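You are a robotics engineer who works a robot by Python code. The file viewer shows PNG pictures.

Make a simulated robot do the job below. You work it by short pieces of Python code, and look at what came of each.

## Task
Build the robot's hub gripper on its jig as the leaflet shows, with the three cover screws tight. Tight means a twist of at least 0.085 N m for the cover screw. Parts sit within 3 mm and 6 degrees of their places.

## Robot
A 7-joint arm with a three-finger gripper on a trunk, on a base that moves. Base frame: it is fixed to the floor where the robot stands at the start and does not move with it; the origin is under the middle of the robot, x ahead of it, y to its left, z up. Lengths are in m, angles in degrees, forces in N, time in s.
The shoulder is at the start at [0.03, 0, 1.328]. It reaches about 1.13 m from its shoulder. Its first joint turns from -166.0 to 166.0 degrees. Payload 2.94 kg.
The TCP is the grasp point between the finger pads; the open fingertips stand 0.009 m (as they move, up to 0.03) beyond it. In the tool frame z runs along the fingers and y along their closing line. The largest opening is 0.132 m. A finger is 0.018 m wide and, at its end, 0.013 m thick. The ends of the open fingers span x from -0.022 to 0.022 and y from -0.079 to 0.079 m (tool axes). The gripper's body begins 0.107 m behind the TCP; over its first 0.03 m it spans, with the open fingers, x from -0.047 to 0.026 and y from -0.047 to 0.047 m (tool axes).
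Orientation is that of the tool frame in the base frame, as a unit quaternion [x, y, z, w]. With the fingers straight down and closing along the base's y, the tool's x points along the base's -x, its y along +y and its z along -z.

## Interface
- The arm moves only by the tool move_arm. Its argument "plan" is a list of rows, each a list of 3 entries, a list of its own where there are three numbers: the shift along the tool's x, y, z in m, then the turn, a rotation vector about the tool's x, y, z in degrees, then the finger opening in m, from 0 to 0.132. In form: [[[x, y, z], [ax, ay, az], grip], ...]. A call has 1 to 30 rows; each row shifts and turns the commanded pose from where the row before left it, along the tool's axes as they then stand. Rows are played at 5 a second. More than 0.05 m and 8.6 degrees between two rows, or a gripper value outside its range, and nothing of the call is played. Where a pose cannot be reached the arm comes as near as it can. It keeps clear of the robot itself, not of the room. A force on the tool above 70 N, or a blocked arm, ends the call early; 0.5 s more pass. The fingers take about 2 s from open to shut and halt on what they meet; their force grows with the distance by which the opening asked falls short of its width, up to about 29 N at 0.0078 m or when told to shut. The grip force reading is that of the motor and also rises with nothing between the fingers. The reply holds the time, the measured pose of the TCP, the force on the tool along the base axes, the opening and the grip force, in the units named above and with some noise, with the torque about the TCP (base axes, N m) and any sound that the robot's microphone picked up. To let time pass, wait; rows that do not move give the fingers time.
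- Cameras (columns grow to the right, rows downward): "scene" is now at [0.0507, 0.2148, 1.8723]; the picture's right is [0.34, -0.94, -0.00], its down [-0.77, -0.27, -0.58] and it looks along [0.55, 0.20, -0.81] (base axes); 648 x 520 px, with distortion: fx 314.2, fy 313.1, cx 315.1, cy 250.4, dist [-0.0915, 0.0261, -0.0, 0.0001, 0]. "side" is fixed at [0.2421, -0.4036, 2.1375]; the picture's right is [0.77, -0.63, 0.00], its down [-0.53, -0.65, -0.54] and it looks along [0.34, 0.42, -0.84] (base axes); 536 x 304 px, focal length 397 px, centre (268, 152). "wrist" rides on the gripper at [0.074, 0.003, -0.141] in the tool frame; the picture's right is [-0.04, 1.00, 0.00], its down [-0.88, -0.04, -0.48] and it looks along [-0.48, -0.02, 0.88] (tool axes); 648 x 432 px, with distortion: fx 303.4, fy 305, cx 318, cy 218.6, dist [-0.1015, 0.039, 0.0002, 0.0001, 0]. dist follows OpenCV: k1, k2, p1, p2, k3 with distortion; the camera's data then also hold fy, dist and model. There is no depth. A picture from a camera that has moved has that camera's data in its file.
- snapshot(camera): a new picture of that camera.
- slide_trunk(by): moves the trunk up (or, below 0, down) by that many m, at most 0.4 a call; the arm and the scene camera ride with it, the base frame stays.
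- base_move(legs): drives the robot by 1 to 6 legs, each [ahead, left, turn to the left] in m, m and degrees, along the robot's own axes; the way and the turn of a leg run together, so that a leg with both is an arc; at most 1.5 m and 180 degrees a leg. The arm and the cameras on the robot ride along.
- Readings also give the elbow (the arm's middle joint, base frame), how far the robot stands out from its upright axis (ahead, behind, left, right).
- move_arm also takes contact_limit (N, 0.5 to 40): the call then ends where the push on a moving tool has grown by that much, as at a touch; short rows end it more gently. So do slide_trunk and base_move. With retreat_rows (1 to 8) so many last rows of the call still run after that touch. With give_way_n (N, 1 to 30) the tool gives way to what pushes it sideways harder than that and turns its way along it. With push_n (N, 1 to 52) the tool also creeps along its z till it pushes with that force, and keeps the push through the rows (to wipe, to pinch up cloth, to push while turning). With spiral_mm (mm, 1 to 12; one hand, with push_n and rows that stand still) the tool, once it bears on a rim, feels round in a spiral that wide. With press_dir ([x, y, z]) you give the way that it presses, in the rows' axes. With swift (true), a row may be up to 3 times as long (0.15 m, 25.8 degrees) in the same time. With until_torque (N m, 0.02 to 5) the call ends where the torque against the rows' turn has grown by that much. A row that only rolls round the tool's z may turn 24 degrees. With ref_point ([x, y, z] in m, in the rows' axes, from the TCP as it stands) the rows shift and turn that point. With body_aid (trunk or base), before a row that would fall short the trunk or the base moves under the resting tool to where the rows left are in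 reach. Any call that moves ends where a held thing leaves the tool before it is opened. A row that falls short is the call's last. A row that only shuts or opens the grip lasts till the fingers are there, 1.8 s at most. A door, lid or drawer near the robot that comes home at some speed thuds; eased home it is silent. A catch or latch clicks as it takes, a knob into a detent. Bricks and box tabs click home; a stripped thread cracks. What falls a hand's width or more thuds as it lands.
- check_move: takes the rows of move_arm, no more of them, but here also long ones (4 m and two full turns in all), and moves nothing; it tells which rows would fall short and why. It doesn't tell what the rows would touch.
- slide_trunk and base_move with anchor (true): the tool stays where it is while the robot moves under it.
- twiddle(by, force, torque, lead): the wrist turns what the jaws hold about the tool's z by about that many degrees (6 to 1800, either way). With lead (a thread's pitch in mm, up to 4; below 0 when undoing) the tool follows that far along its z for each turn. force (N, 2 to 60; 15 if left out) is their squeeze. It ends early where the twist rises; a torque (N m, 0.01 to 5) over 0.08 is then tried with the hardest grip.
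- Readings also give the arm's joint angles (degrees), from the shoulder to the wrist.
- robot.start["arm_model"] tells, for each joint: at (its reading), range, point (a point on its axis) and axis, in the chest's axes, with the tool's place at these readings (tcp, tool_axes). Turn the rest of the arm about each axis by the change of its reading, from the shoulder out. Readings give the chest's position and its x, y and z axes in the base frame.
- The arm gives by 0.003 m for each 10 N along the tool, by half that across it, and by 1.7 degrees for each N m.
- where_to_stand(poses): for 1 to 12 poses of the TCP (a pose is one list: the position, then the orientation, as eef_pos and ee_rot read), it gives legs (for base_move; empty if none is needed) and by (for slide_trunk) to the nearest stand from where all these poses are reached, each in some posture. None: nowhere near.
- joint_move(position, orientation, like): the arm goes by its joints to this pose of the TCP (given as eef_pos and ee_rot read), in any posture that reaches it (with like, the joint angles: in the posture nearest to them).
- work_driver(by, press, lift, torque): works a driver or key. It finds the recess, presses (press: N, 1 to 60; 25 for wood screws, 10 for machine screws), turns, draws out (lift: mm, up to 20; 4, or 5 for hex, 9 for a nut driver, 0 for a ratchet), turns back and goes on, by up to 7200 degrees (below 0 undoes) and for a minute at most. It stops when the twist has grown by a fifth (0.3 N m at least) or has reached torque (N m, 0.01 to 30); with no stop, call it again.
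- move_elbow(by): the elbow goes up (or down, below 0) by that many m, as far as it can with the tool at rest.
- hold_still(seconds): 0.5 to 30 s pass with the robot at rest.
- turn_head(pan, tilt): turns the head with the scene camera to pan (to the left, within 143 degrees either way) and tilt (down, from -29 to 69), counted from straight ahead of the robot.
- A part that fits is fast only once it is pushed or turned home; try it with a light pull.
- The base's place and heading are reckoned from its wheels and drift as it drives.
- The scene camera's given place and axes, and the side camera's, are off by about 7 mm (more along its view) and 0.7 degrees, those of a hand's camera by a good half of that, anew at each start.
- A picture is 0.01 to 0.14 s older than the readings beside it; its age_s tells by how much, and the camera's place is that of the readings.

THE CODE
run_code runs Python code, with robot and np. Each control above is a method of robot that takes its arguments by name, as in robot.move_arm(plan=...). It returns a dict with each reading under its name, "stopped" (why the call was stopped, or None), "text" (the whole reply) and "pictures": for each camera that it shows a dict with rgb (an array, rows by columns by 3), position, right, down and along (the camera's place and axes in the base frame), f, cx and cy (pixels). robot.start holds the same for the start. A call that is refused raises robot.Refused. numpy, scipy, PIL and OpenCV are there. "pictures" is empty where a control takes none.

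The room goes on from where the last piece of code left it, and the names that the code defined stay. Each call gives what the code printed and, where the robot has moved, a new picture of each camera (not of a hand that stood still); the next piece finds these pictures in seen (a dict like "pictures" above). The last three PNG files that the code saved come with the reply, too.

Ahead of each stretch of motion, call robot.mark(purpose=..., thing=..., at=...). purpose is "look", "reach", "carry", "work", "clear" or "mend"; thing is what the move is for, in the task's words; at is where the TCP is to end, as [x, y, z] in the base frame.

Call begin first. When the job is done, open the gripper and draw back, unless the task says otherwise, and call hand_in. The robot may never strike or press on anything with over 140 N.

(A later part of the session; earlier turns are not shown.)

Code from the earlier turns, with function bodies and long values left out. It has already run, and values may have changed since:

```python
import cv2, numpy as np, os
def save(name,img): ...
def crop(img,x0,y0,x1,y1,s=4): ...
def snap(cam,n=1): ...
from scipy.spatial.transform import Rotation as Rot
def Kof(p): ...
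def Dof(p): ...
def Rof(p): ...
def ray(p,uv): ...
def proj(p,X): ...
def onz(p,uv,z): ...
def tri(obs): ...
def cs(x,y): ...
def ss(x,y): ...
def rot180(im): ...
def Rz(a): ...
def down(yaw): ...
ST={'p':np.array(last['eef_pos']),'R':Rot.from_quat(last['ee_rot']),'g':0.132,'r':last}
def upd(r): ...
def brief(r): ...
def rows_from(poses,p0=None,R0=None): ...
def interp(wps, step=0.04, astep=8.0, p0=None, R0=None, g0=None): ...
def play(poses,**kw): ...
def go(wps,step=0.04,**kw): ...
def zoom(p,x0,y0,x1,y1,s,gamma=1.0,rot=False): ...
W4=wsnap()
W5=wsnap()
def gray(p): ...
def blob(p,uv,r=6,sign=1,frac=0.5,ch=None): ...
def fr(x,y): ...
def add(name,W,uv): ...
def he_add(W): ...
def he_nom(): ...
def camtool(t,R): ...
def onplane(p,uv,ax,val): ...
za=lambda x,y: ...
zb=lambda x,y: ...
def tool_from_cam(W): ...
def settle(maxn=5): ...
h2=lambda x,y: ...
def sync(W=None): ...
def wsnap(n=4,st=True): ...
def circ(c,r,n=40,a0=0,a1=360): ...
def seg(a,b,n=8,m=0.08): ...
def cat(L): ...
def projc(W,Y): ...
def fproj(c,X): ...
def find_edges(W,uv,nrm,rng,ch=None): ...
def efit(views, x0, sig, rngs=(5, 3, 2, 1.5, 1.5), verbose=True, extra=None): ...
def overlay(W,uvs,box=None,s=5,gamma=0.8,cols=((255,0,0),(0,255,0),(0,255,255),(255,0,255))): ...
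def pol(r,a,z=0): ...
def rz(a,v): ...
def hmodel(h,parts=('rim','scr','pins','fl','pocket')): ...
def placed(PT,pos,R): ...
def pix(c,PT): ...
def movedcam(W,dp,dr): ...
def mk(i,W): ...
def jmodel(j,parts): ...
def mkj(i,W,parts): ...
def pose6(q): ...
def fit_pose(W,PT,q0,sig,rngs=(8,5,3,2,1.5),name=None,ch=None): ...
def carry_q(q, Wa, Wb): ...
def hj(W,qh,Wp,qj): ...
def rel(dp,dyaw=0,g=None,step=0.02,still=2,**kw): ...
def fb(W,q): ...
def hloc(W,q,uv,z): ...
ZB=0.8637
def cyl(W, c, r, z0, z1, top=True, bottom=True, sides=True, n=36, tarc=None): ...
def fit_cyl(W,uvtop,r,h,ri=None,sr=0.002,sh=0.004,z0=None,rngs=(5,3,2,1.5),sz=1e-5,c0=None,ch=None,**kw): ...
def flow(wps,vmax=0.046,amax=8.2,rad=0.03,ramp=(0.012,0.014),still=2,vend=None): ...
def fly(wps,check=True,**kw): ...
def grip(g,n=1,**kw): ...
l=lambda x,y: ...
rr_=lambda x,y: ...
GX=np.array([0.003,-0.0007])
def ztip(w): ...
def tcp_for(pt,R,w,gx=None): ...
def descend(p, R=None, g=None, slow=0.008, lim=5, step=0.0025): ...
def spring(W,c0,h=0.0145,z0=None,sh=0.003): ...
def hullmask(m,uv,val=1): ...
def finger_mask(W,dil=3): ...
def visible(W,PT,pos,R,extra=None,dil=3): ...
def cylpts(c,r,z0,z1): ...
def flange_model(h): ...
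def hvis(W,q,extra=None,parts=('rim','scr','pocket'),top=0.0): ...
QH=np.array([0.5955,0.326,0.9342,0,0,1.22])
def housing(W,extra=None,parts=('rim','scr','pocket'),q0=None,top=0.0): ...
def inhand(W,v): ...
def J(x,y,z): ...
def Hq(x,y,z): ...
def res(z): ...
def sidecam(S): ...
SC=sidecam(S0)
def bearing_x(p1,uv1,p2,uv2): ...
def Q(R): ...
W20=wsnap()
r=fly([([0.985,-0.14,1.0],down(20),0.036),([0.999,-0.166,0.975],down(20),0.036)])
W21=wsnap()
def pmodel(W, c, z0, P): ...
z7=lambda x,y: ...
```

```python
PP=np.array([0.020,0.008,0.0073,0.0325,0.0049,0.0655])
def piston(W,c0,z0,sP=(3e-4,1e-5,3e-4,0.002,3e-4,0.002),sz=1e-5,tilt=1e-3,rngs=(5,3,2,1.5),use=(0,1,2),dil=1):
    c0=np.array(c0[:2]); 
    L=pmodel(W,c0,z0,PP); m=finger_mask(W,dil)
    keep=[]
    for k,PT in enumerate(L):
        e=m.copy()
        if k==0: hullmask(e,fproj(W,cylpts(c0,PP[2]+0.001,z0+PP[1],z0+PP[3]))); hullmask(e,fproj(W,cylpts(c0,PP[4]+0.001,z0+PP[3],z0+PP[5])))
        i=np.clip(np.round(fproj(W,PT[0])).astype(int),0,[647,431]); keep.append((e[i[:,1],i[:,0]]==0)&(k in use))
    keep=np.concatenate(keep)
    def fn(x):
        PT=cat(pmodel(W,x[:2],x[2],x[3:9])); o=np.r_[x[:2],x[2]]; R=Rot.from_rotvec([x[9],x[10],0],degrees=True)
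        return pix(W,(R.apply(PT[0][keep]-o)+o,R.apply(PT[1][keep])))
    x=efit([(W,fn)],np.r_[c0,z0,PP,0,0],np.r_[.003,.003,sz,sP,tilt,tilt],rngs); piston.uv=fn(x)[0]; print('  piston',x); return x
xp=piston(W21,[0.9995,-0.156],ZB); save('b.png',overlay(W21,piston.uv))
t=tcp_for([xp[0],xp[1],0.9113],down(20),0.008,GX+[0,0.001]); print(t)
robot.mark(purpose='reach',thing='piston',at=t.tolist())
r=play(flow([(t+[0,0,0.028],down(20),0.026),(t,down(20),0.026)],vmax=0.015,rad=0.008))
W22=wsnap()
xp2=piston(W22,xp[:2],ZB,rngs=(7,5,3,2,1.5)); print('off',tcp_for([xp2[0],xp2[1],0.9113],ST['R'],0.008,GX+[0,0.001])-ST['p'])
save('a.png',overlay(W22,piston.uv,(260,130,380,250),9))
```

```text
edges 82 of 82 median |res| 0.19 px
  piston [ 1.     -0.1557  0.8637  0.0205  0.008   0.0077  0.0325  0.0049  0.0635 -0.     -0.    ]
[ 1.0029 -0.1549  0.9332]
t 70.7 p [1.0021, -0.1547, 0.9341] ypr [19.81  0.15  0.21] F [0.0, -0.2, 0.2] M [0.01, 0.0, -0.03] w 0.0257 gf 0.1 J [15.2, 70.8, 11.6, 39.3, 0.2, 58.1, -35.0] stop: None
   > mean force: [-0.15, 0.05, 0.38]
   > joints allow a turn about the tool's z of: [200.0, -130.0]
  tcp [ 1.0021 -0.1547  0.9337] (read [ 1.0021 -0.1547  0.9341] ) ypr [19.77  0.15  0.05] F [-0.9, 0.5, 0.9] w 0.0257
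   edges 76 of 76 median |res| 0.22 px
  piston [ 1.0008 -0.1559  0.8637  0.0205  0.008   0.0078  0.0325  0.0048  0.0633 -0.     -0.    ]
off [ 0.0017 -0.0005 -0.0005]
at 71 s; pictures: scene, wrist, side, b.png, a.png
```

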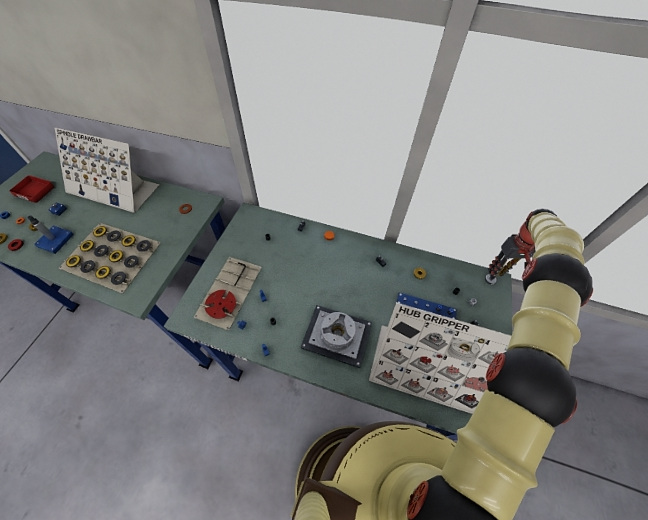

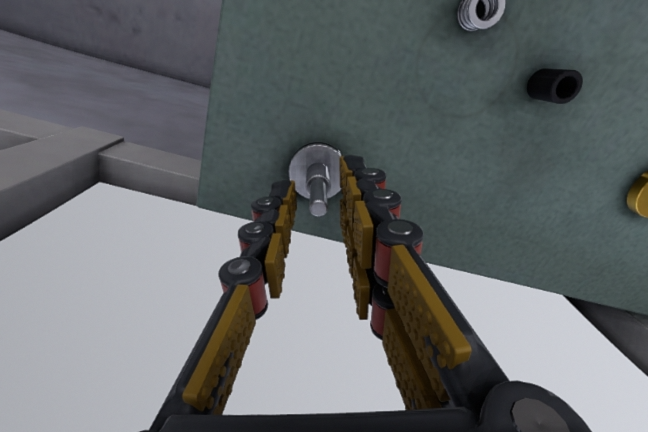

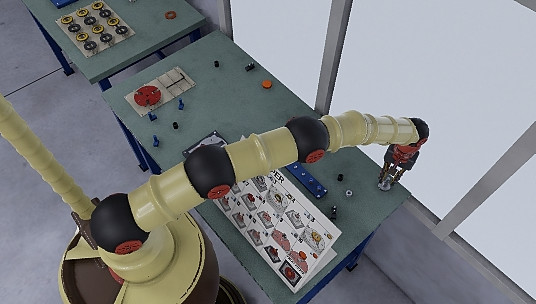

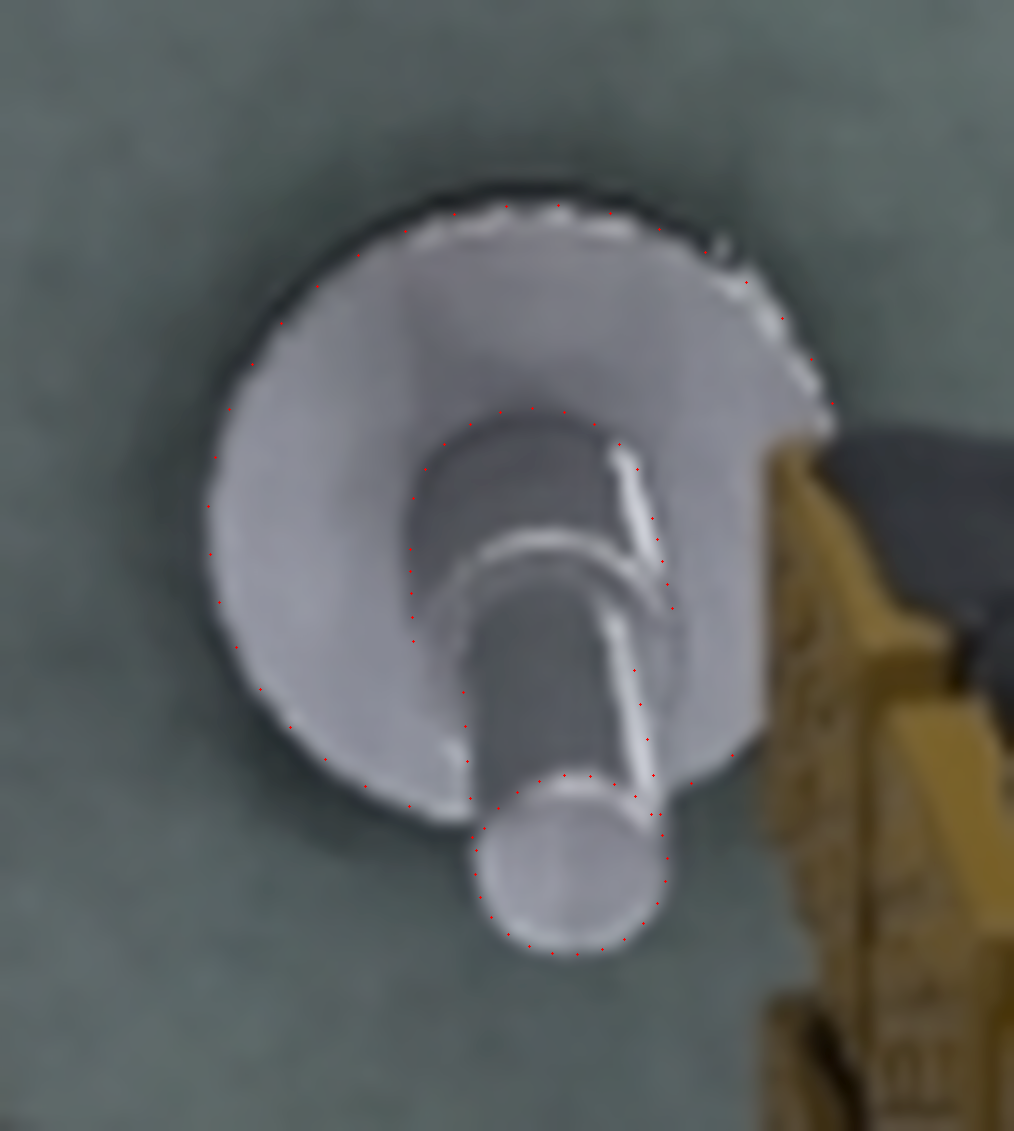

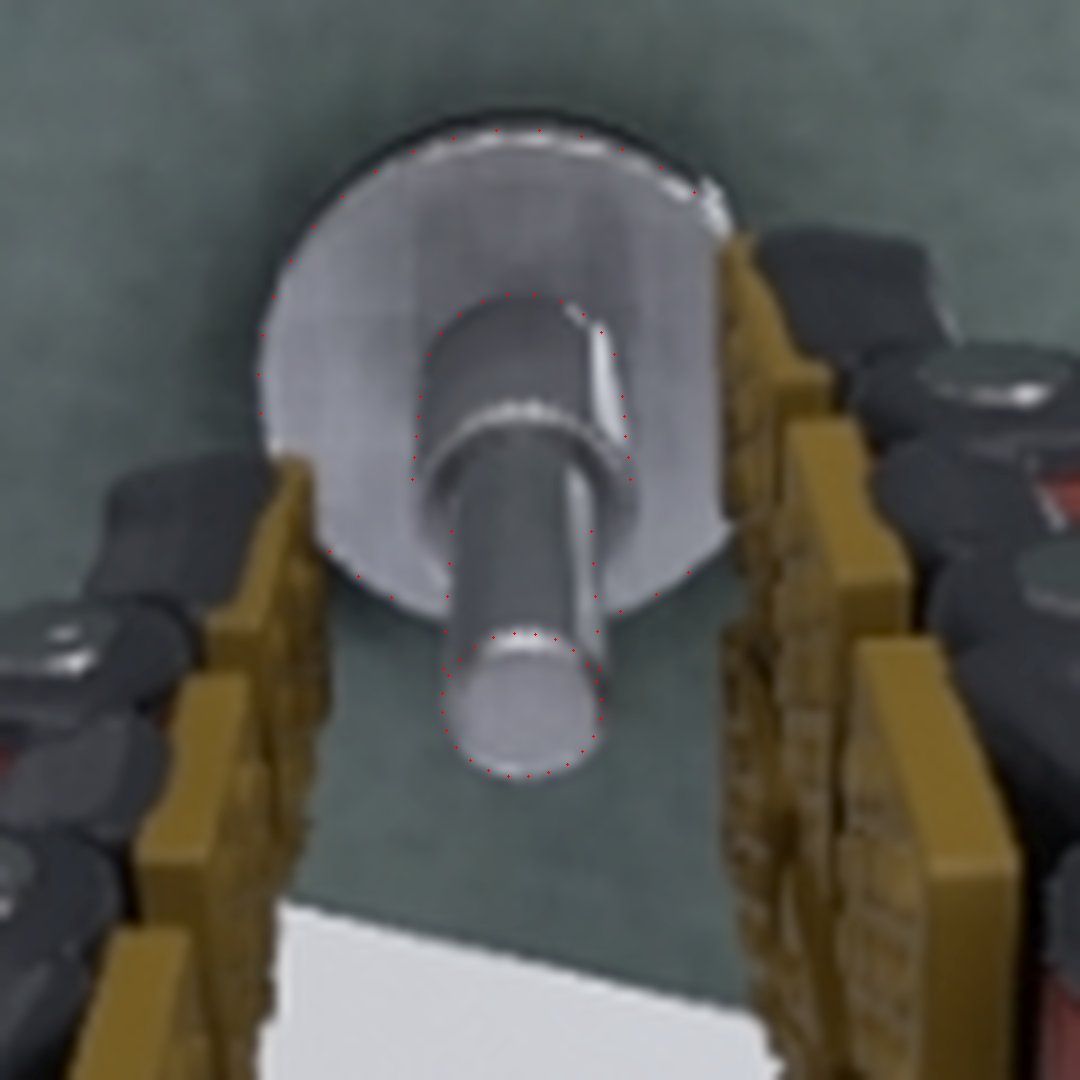

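```python
PP=np.array([0.0205,0.008,0.0077,0.0325,0.00485,0.0634])
p=ST['p']+[0.0015,-0.0005,-0.001]
r=play([(p,ST['R'],0.016),(p,ST['R'],0.016),(p,ST['R'],0.002)])
W23=wsnap()
save('a.png',zoom(W23,260,130,380,250,9,0.8))
```

```text
t 72.4 p [1.0032, -0.1544, 0.9325] ypr [20.28 -0.28  0.4 ] F [-0.4, 0.3, 0.4] M [-0.01, -0.01, -0.02] w 0.0089 gf 29.0 J [15.2, 71.1, 11.5, 39.0, 0.6, 58.0, -35.7] stop: None
   > mean force: [-0.06, 0.01, 0.06]
   > joints allow a turn about the tool's z of: [200.0, -130.0]
  tcp [ 1.0036 -0.154   0.9327] (read [ 1.0032 -0.1544  0.9325] ) ypr [20.32 -0.05  0.37] F [-1.0, -0.3, 0.0] w 0.0089
at 73 s; pictures: scene, wrist, side, a.png
```

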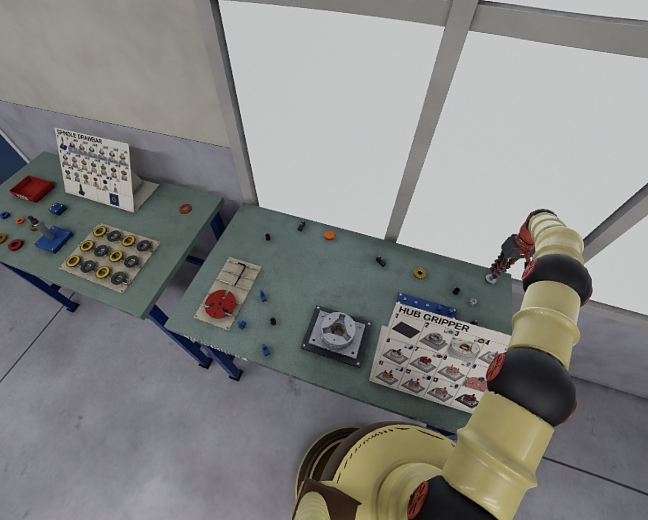

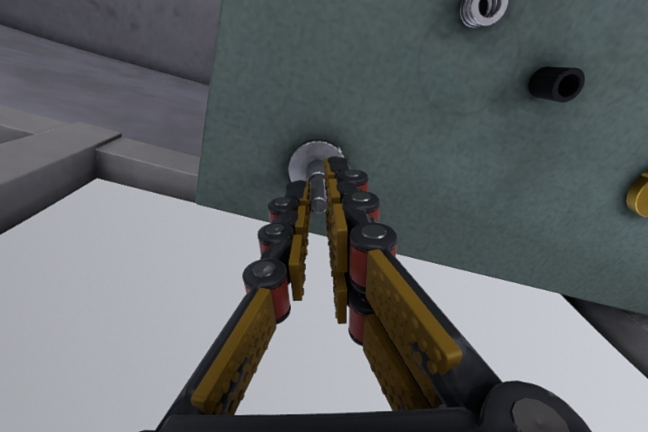

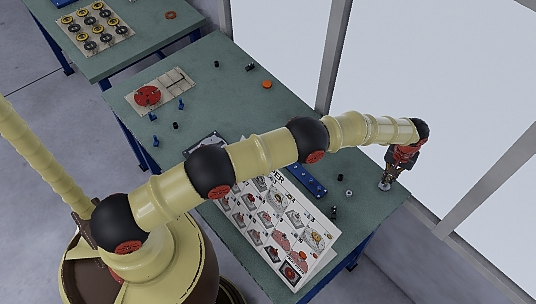

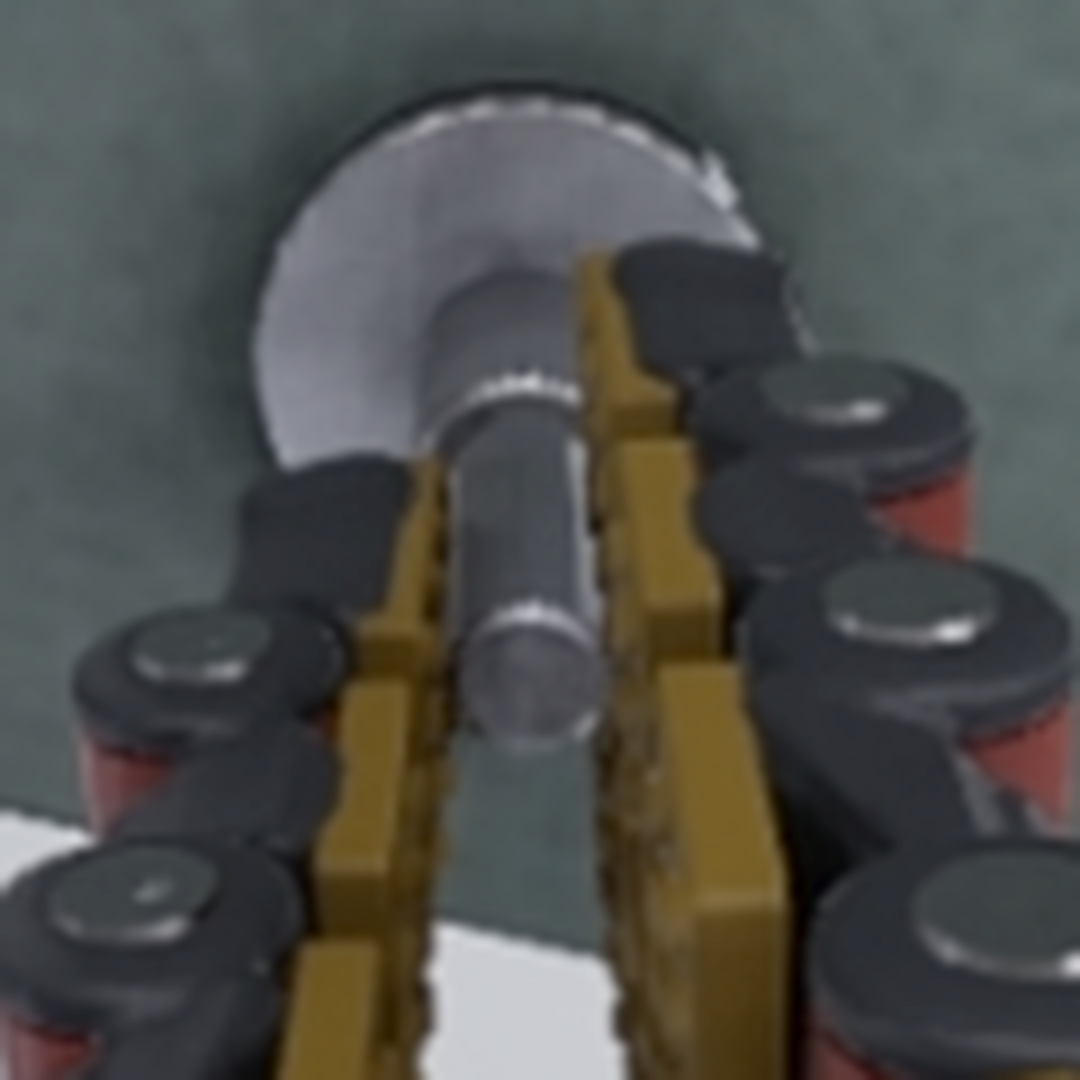

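```python
xp3=piston(W23,xp2[:2],ZB,sP=[1e-5]*6,sz=0.002,tilt=0.5)
PIS=W23['tR'].inv().apply(np.r_[xp3[:3]]-W23['tp']); print('piston bottom in hand',PIS)
Rt=down(10); t=QH[:3]+[0,0,0.012]-Rt.apply(PIS-[0.002,0,0])
robot.mark(purpose='carry',thing='piston',at=t.tolist())
r=fly([(ST['p']+[-0.005,0,0.085],None,0.002),([0.79,0.30,1.035],Rt,0.002),(t+[0.01,0,0.015],Rt,0.002),(t,Rt,0.002)],rad=0.06)
W24=wsnap()
def pist_house(W,tilt=0.5):
    s=inhand(W,PIS); q=housing(W,cylpts(s,0.021,s[2],s[2]+0.008))
    x=piston(W,s[:2],s[2],sP=[1e-5]*6,sz=0.001,tilt=tilt,rngs=(3,2,1.5))
    print('need',q[:2]-x[:2],'bottom over top',x[2]-q[2],'tilt',x[9:]-q[3:5]); save('a.png',overlay(W,[housing.uv,piston.uv])); return q,x
q,x=pist_house(W24)
```

```text
edges 38 of 39 median |res| 0.16 px
  piston [ 1.     -0.1558  0.864   0.0205  0.008   0.0077  0.0325  0.0049  0.0634 -0.2345 -0.0185]
piston bottom in hand [ 0.0042 -0.0008  0.0687]
23 rows
t 78.3 p [0.5989, 0.3273, 1.0113] ypr [ 9.76 -0.12 -0.1 ] F [0.0, -0.2, -0.7] M [0.01, -0.05, -0.03] w 0.0089 gf 28.7 J [-34.7, 14.4, 39.5, 102.0, -0.3, 23.9, 25.3] stop: None
   > mean force: [-0.22, -0.33, -1.53]
   > joints allow a turn about the tool's z of: [140.0, -190.0]
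  tcp [0.5997 0.3267 1.012 ] (read [0.5987 0.3275 1.0113] ) ypr [ 9.8  -0.09 -0.21] F [0.1, 0.6, -1.4] w 0.0089
   edges 155 of 155 median |res| 0.18 px
   edges 153 of 153 median |res| 0.17 px
  housing [ 0.594   0.325   0.9345 -0.4187  0.2399  1.3078] sd [0.0001 0.0001 0.0002]
   edges 40 of 40 median |res| 0.17 px
  piston [ 0.5958  0.3252  0.9431  0.0205  0.008   0.0077  0.0325  0.0048  0.0634 -0.0416  0.2715]
need [-0.0018 -0.0002] bottom over top 0.00864271065893052 tilt [0.3771 0.0316]
at 79 s; pictures: scene, wrist, side, a.png
```

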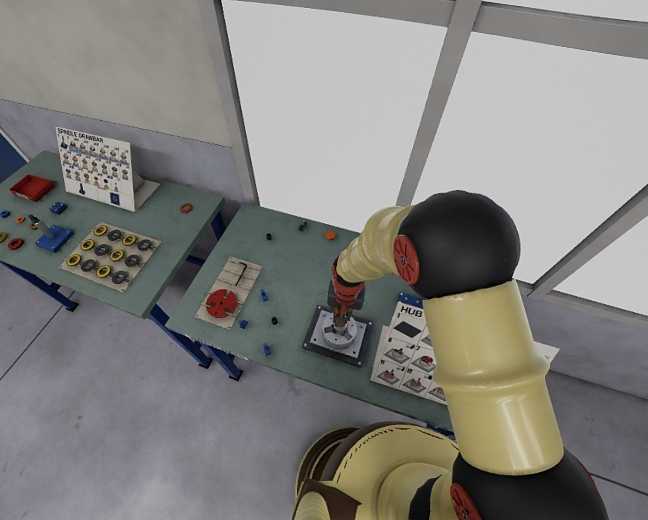

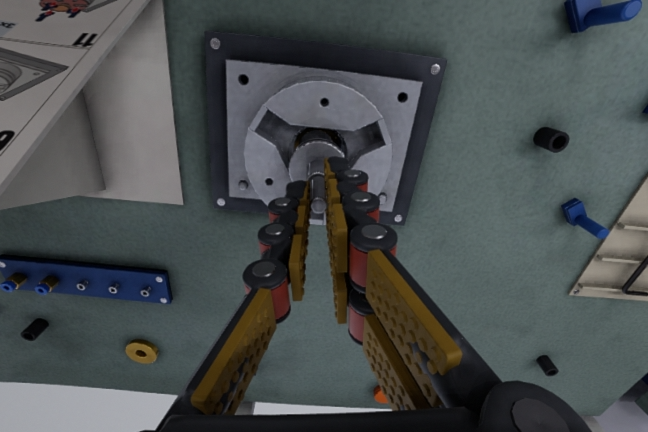

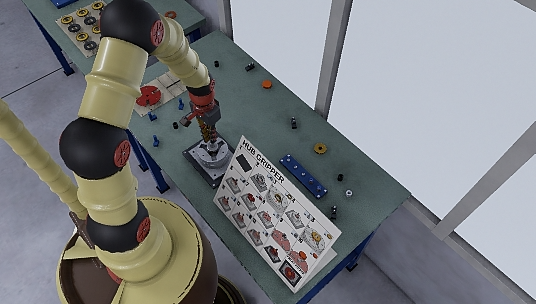

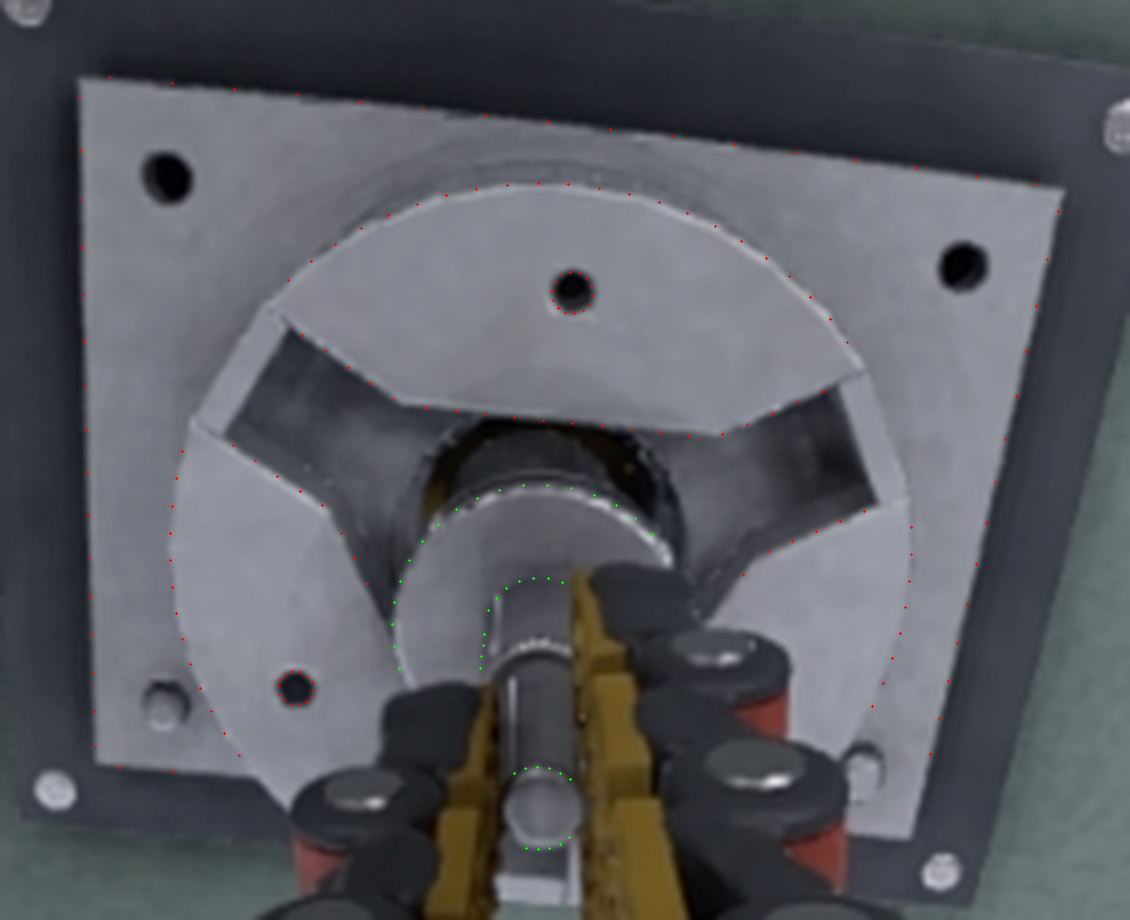

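```python
p=ST['p']+[-0.0018,-0.0002,0]
r=play(flow([(p+[0,0,-0.006],None,None),(p+[0,0,-0.026],None,None)],vmax=0.012,rad=0.004))
W25=wsnap(); q,x=pist_house(W25)
```

```text
t 80.3 p [0.5986, 0.3273, 0.9868] ypr [ 9.76 -0.13 -0.22] F [0.4, -0.1, -1.4] M [-0.02, -0.01, 0.02] w 0.0089 gf 28.9 J [-34.8, 16.7, 40.9, 100.8, -0.5, 21.3, 25.6] stop: None
   > mean force: [0.06, -0.04, -1.57]
   > joints allow a turn about the tool's z of: [140.0, -190.0]
  tcp [0.5979 0.3269 0.9885] (read [0.5987 0.3275 0.9868] ) ypr [ 9.78 -0.07 -0.17] F [-0.2, 0.3, -1.8] w 0.0089
   edges 139 of 139 median |res| 0.17 px
   edges 136 of 136 median |res| 0.17 px
  housing [ 0.5935  0.3258  0.9358 -0.3937  0.2789  1.3129] sd [0.0001 0.0001 0.0002]
   edges 39 of 40 median |res| 0.21 px
  piston [ 0.5941  0.3255  0.9195  0.0205  0.008   0.0077  0.0325  0.0048  0.0634 -0.0937  0.2407]
need [-0.0007  0.0003] bottom over top -0.016368440769296333 tilt [ 0.2999 -0.0382]
at 81 s; pictures: scene, wrist, side, a.png
```

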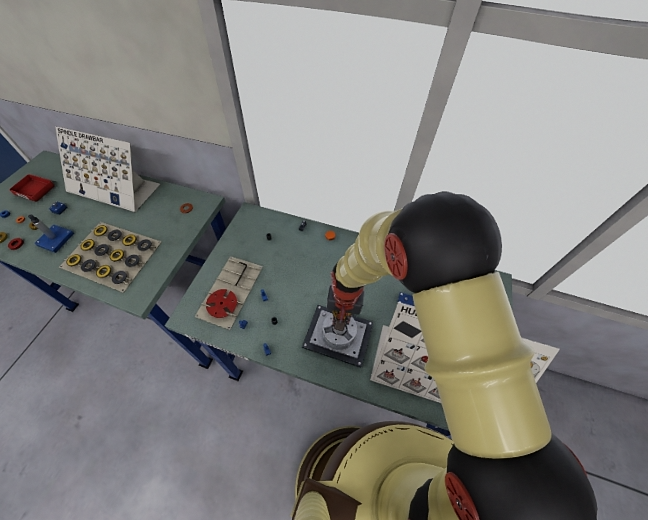

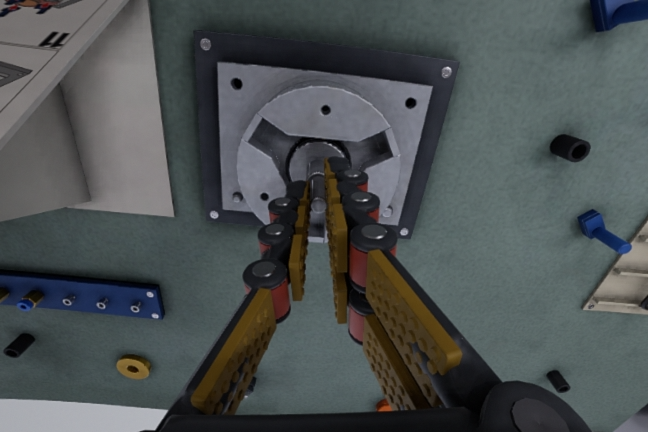

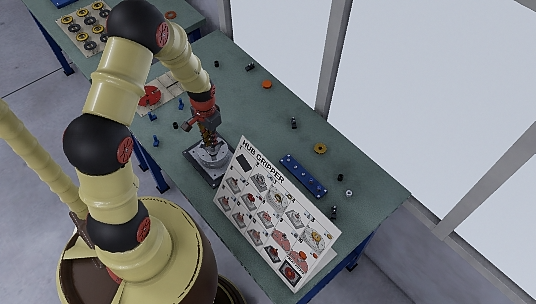

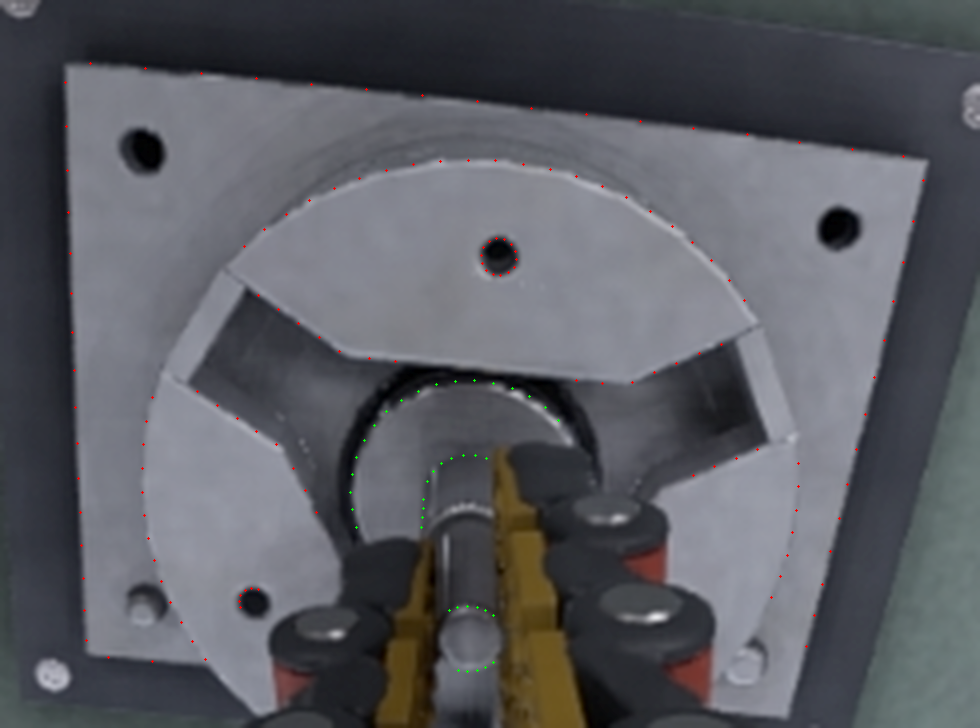

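```python
p=ST['p']+[-0.0007,0.0002,0]
P=interp([(p,None,None),(p+[0,0,-0.024],None,None,0.002)])
r=play(P,contact_limit=6)
W26=wsnap(); q,x=pist_house(W26)
```

```text
t 84.4 p [0.5986, 0.3276, 0.9696] ypr [ 9.76 -0.12 -0.1 ] F [0.0, 0.5, -0.3] M [0.08, 0.0, -0.02] w 0.0087 gf 28.4 J [-34.8, 18.6, 41.7, 99.7, -0.4, 19.6, 25.5] stop: stopped in row 13: the force on the tool changed by as much as was asked; the commanded pose now lies on the row's line, as far along as the tool got
   > joints allow a turn about the tool's z of: [140.0, -190.0]
   > stopped in row 13: the force on the tool changed by as much as was asked; the commanded pose now lies on the row's line, as far along as the tool got
  tcp [0.5983 0.3273 0.9701] (read [0.5969 0.3271 0.9691] ) ypr [ 9.78 -0.24 -0.09] F [0.5, 0.4, -1.4] w 0.0087
   edges 134 of 134 median |res| 0.18 px
   edges 129 of 129 median |res| 0.17 px
  housing [ 0.5947  0.3266  0.9355 -0.387   0.175   1.274 ] sd [0.0001 0.0001 0.0002]
   edges 39 of 39 median |res| 0.32 px
  piston [0.5949 0.3263 0.9006 0.0205 0.008  0.0077 0.0325 0.0048 0.0634 0.3228 0.0797]
need [-0.0002  0.0004] bottom over top -0.03492542427003076 tilt [ 0.7097 -0.0954]
at 85 s; pictures: scene, wrist, side, a.png
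```

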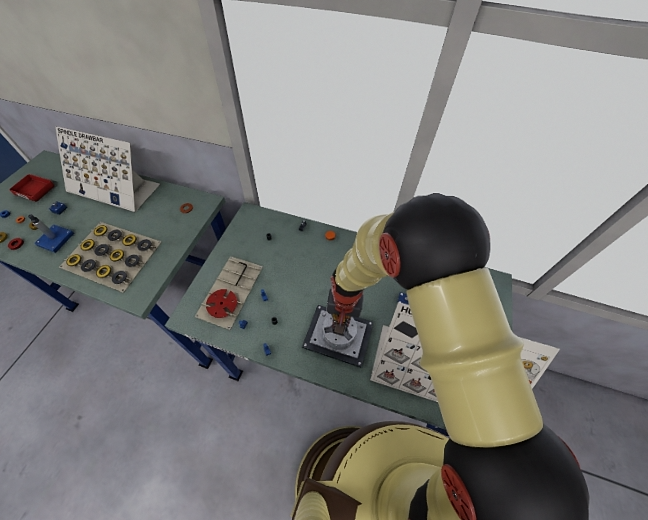

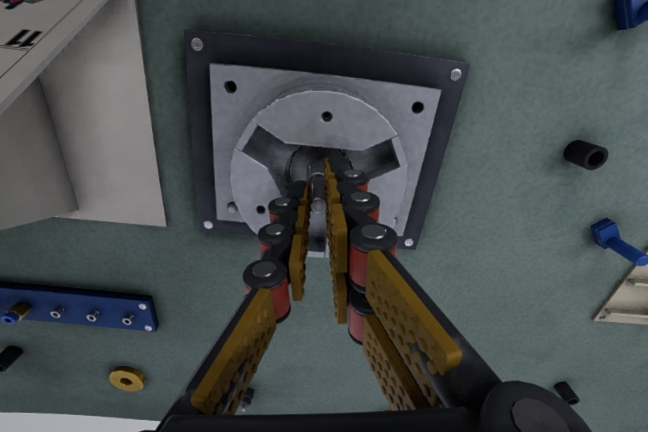

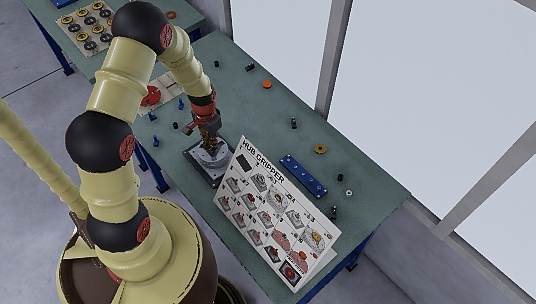

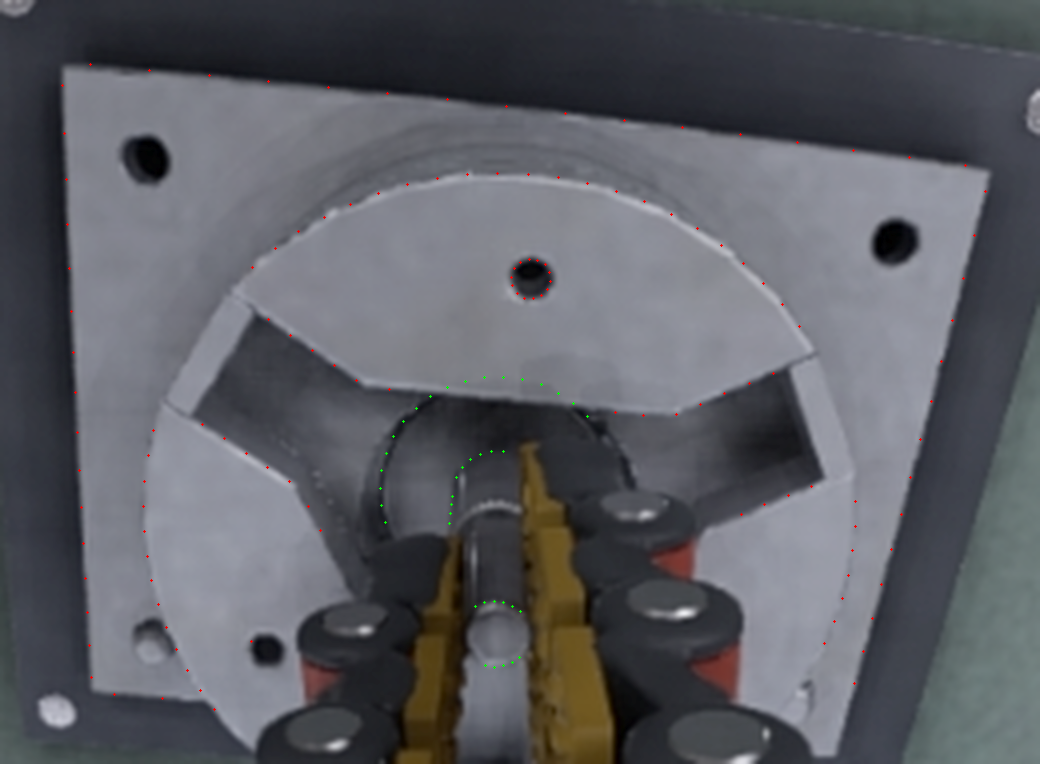

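```python
robot.mark(purpose='clear',thing='piston',at=(ST['p']+[0,0,0.05]).tolist())
r=grip(0.03); W27=wsnap()
xw=fit_cyl(W20,h2(444,421),0.0225,0.008,0.008,rngs=(3,2,1.5),sides=False,bottom=False,sh=1e-5); print(xw)
save('a.png',zoom(W27,250,120,390,260,8,0.7))
t=np.array([0.936,0.101,0.935])
robot.mark(purpose='reach',thing='brass disc',at=t.tolist())
r=fly([(ST['p']+[0,0,0.05],None,0.03),([0.76,0.29,1.01],down(10),0.064),(t+[-0.01,0.01,0.03],down(10),0.064),(t,down(10),0.064)],rad=0.05)
W28=wsnap()
save('b.png',zoom(W28,250,110,390,250,8,0.7))
```

```text
t 86.3 p [0.5975, 0.3268, 0.9694] ypr [ 9.64 -0.12 -0.1 ] F [-0.5, 0.1, 0.1] M [-0.04, 0.02, 0.01] w 0.0301 gf 0.1 J [-34.8, 18.6, 41.7, 99.8, -0.4, 19.6, 25.4] stop: None
   > mean force: [0.07, 0.71, -0.22]
   > joints allow a turn about the tool's z of: [140.0, -190.0]
  tcp [0.597  0.3261 0.9694] (read [0.5974 0.3268 0.9694] ) ypr [ 9.76 -0.04 -0.11] F [-0.6, 0.1, -0.5] w 0.0301
   edges 53 of 60 median |res| 0.09 px
  cyl xy [0.9324 0.1062] r 0.0232 h 0.0080 ri 0.0077 z0 0.8637
[0.9324 0.1062 0.0232 0.008  0.0077 0.8637]
17 rows
t 90.5 p [0.9382, 0.1027, 0.9364] ypr [10.33 -0.03 -0.34] F [0.0, -0.3, 0.5] M [0.0, -0.03, 0.0] w 0.0643 gf 0.1 J [-3.5, 51.8, 24.6, 59.7, -0.5, 43.5, -6.3] stop: None
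   > mean force: [0.13, -0.46, 0.28]
   > joints allow a turn about the tool's z of: [170.0, -160.0]
  tcp [0.9352 0.1014 0.9351] (read [0.9382 0.1029 0.9365] ) ypr [10.3  -0.   -0.34] F [0.2, -0.3, 0.1] w 0.0643
at 91 s; pictures: scene, wrist, side, a.png, b.png
```

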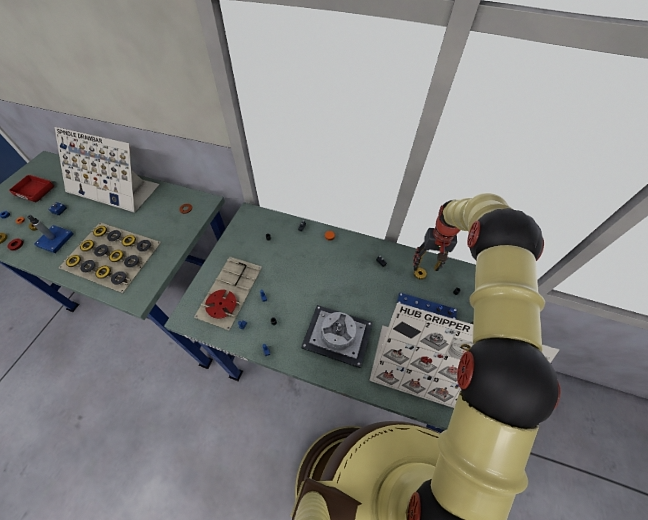

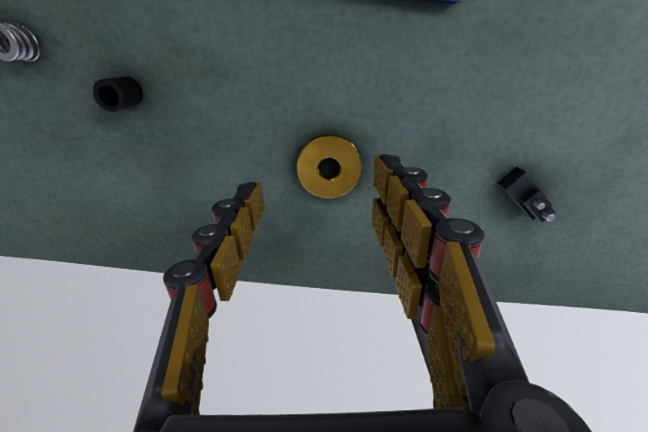

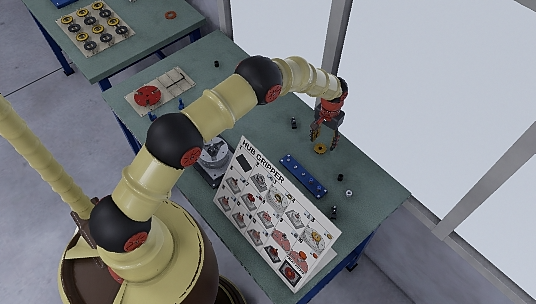

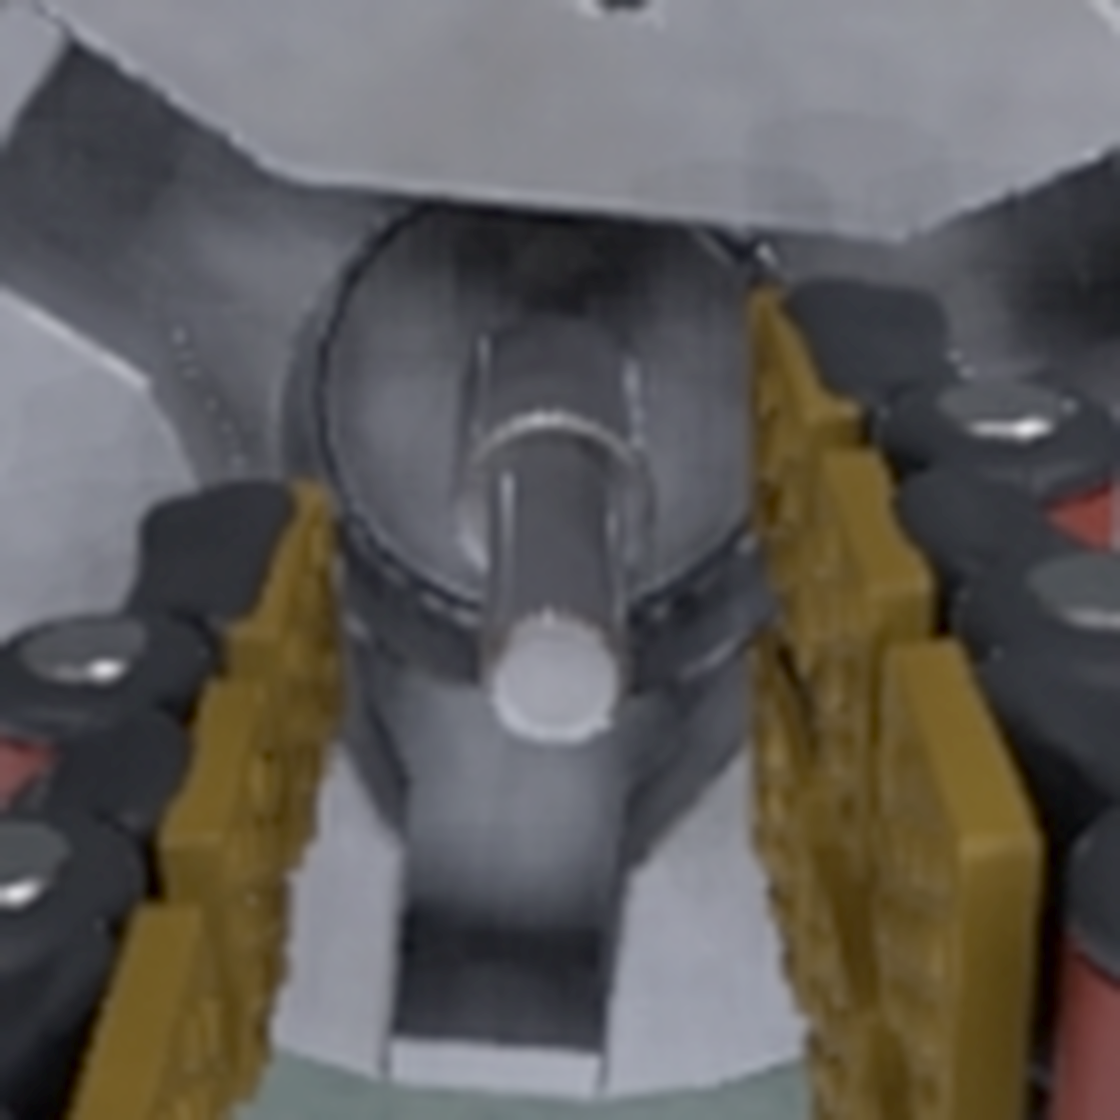

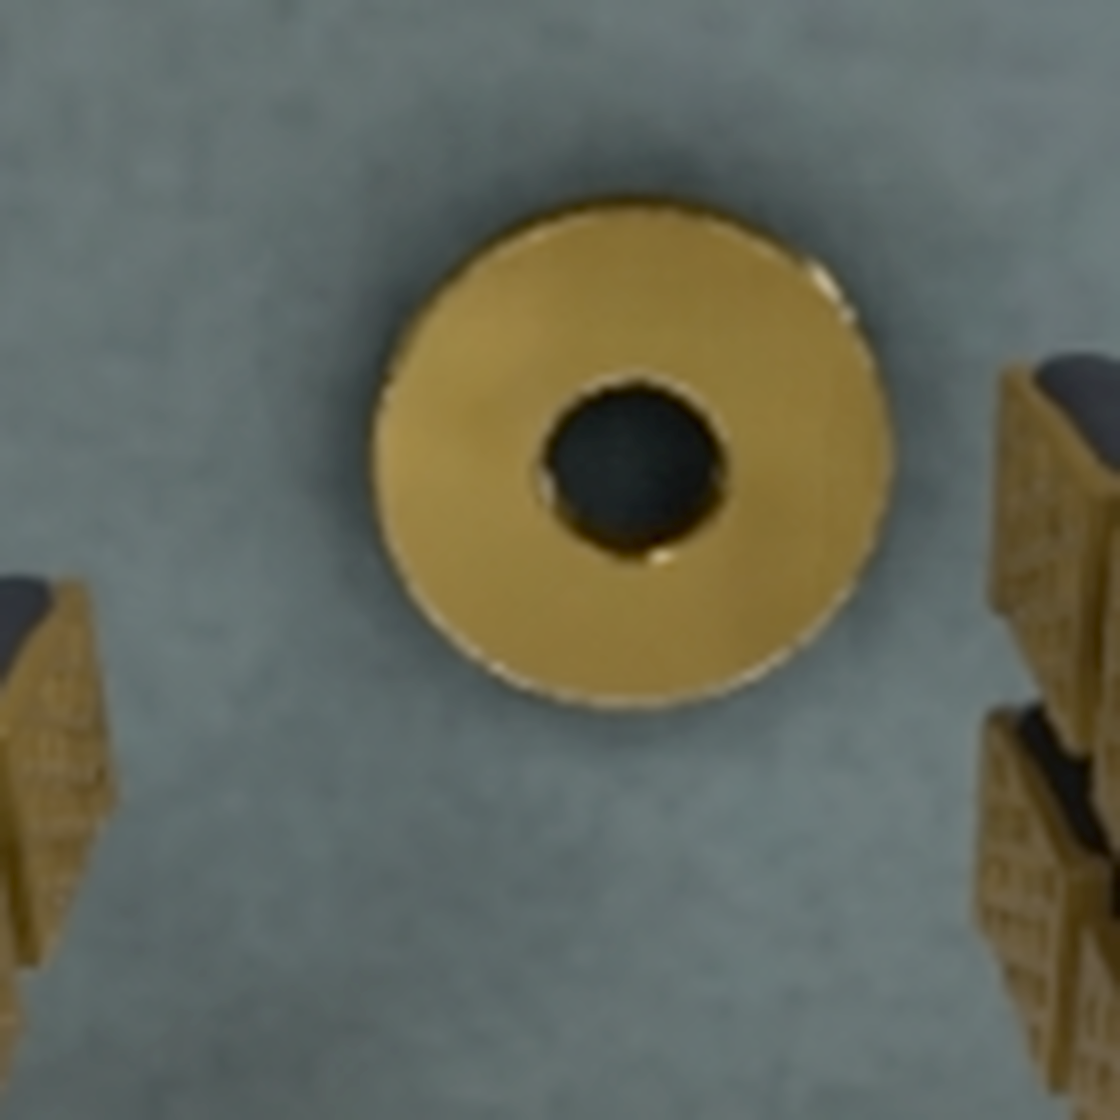

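```python
def mkw(i,W,**kw):
    def fn(x):
        c=x[3+3*i:6+3*i]; return pix(W,cat([cyl(W,c,x[0],c[2],c[2]+x[1],**kw),circ((c[0],c[1],c[2]+x[1]),x[2],20)]))
    return fn
Ws=[(W28,(329,167)),(W25,(134,368)),(W5,fr(929,201)),(W4,fr(881,69))]
x0=np.r_[0.023,0.008,0.008,np.concatenate([np.r_[onz(W,uv,ZB+0.008)[:2],ZB] for W,uv in Ws])]
views=[(W,mkw(i,W,sides=False,bottom=i>0)) for i,(W,uv) in enumerate(Ws)]
x=efit(views,x0,np.r_[.001,.002,.001,[.002,.002,.001]*4],(2,1.5,1.5)); print(x[:3],x[3:].reshape(-1,3))
ims=[overlay(W,v[1](x)[0],(int(uv[0])-36,int(uv[1])-36,int(uv[0])+36,int(uv[1])+36),8) for (W,uv),v in zip(Ws[:3],views)]
save('a.png',np.hstack(ims)); xw=x
```

```text
edges 56 of 56 median |res| 0.20 px
   edges 74 of 74 median |res| 0.16 px
   edges 74 of 74 median |res| 0.21 px
   edges 74 of 74 median |res| 0.21 px
[0.023  0.0073 0.0076] [[0.9302 0.1075 0.8635]
 [0.9339 0.1045 0.865 ]
 [0.93   0.1036 0.8637]
 [0.9298 0.1027 0.8636]]
at 91 s; pictures: a.png
```

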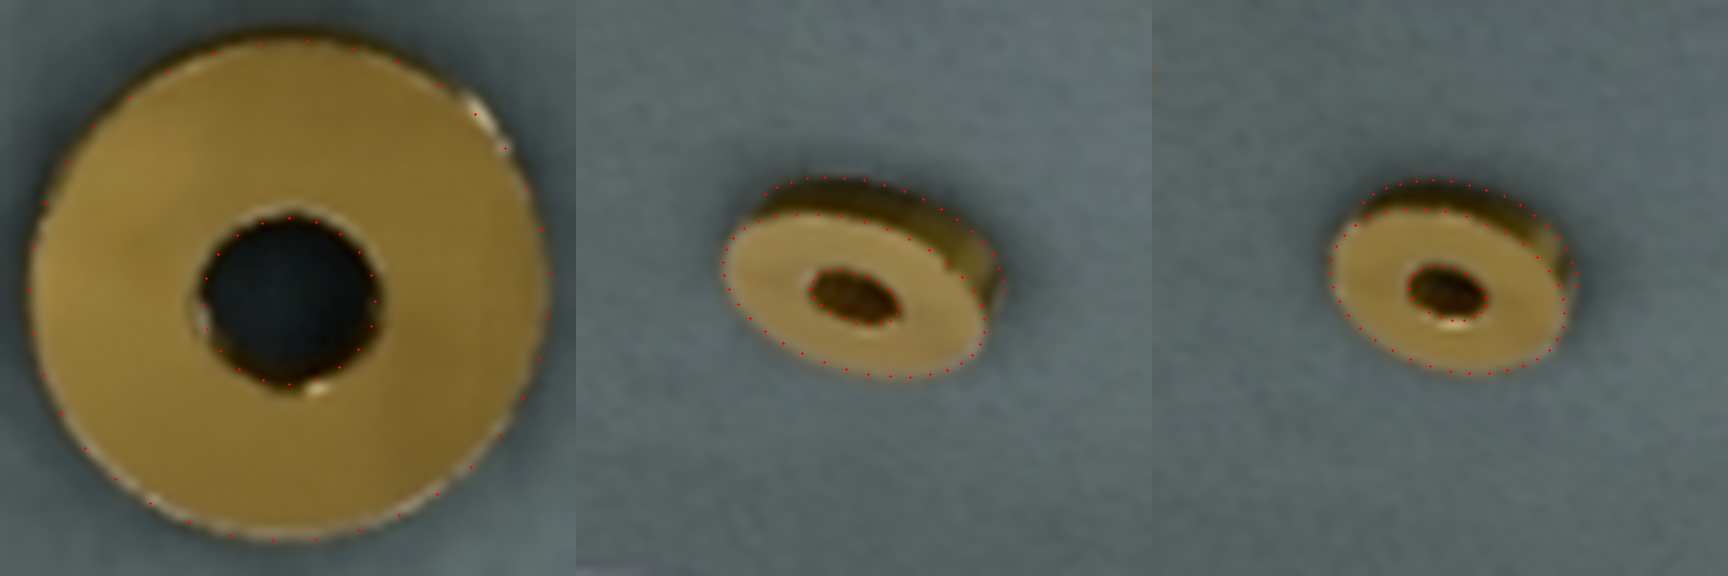

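```python
def ztip(w): return float(np.interp(w,[0,0.02,0.04,0.056,0.08,0.109,0.132],[0.0212,0.0224,0.0227,0.022,0.0185,0.0112,0.0016]))
TIPX=0.002   # the tips touch this much beyond the pads' visible ends
GX=np.array([0.0033,-0.0007])
def ring(W,c,ro,ri,sz=0.002,rngs=(4,3,2,1.5),tilt=1e-3,extra=None,dil=1):
    PT=cat([circ((0,0,0),ro,48)]+([circ((0,0,0),ri,24)] if ri else [])); PT=visible(W,PT,np.array(c),Rot.identity(),extra,dil)
    q=fit_pose(W,PT,np.r_[c,0,0,0],[.003,.003,sz,tilt,tilt,1e-3],rngs); ring.uv=fit_pose.uv; print('  ring',q[:5]); return q
t=tcp_for([xw[3],xw[4],ZB+0.0035+TIPX],down(10),0.046); print(t)
robot.mark(purpose='reach',thing='brass disc',at=t.tolist())
r=play(flow([(t+[0,0,0.022],down(10),0.06),(t+[0,0,0.0005],down(10),0.06)],vmax=0.015,rad=0.008))
W29=wsnap()
qw=ring(W29,[xw[3],xw[4],ZB+0.0075],0.023,0.0076,rngs=(6,4,2,1.5))
off=tcp_for(qw[:3]+[0,0,-0.004+TIPX],ST['R'],0.046)-ST['p']; print('off',off)
save('a.png',overlay(W29,ring.uv,(230,130,410,260),6))
```

```text
[0.9334 0.1088 0.8916]
t 92.4 p [0.9363, 0.1103, 0.8943] ypr [ 9.76 -0.22  0.13] F [0.3, -0.3, 0.5] M [0.0, -0.04, 0.02] w 0.0599 gf 0.0 J [-4.0, 55.9, 24.9, 57.4, 0.3, 41.2, -5.9] stop: None
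   > mean force: [-0.35, 0.18, 0.15]
   > joints allow a turn about the tool's z of: [170.0, -160.0]
  tcp [0.9375 0.1116 0.8924] (read [0.9364 0.1104 0.8941] ) ypr [ 9.73 -0.23  0.13] F [-0.5, 0.8, -0.4] w 0.0599
   edges 72 of 72 median |res| 0.20 px
  ring [ 0.9333  0.1095  0.8711 -0.     -0.    ]
off [-0.0012 -0.0009 -0.0008]
at 93 s; pictures: scene, wrist, side, a.png
```

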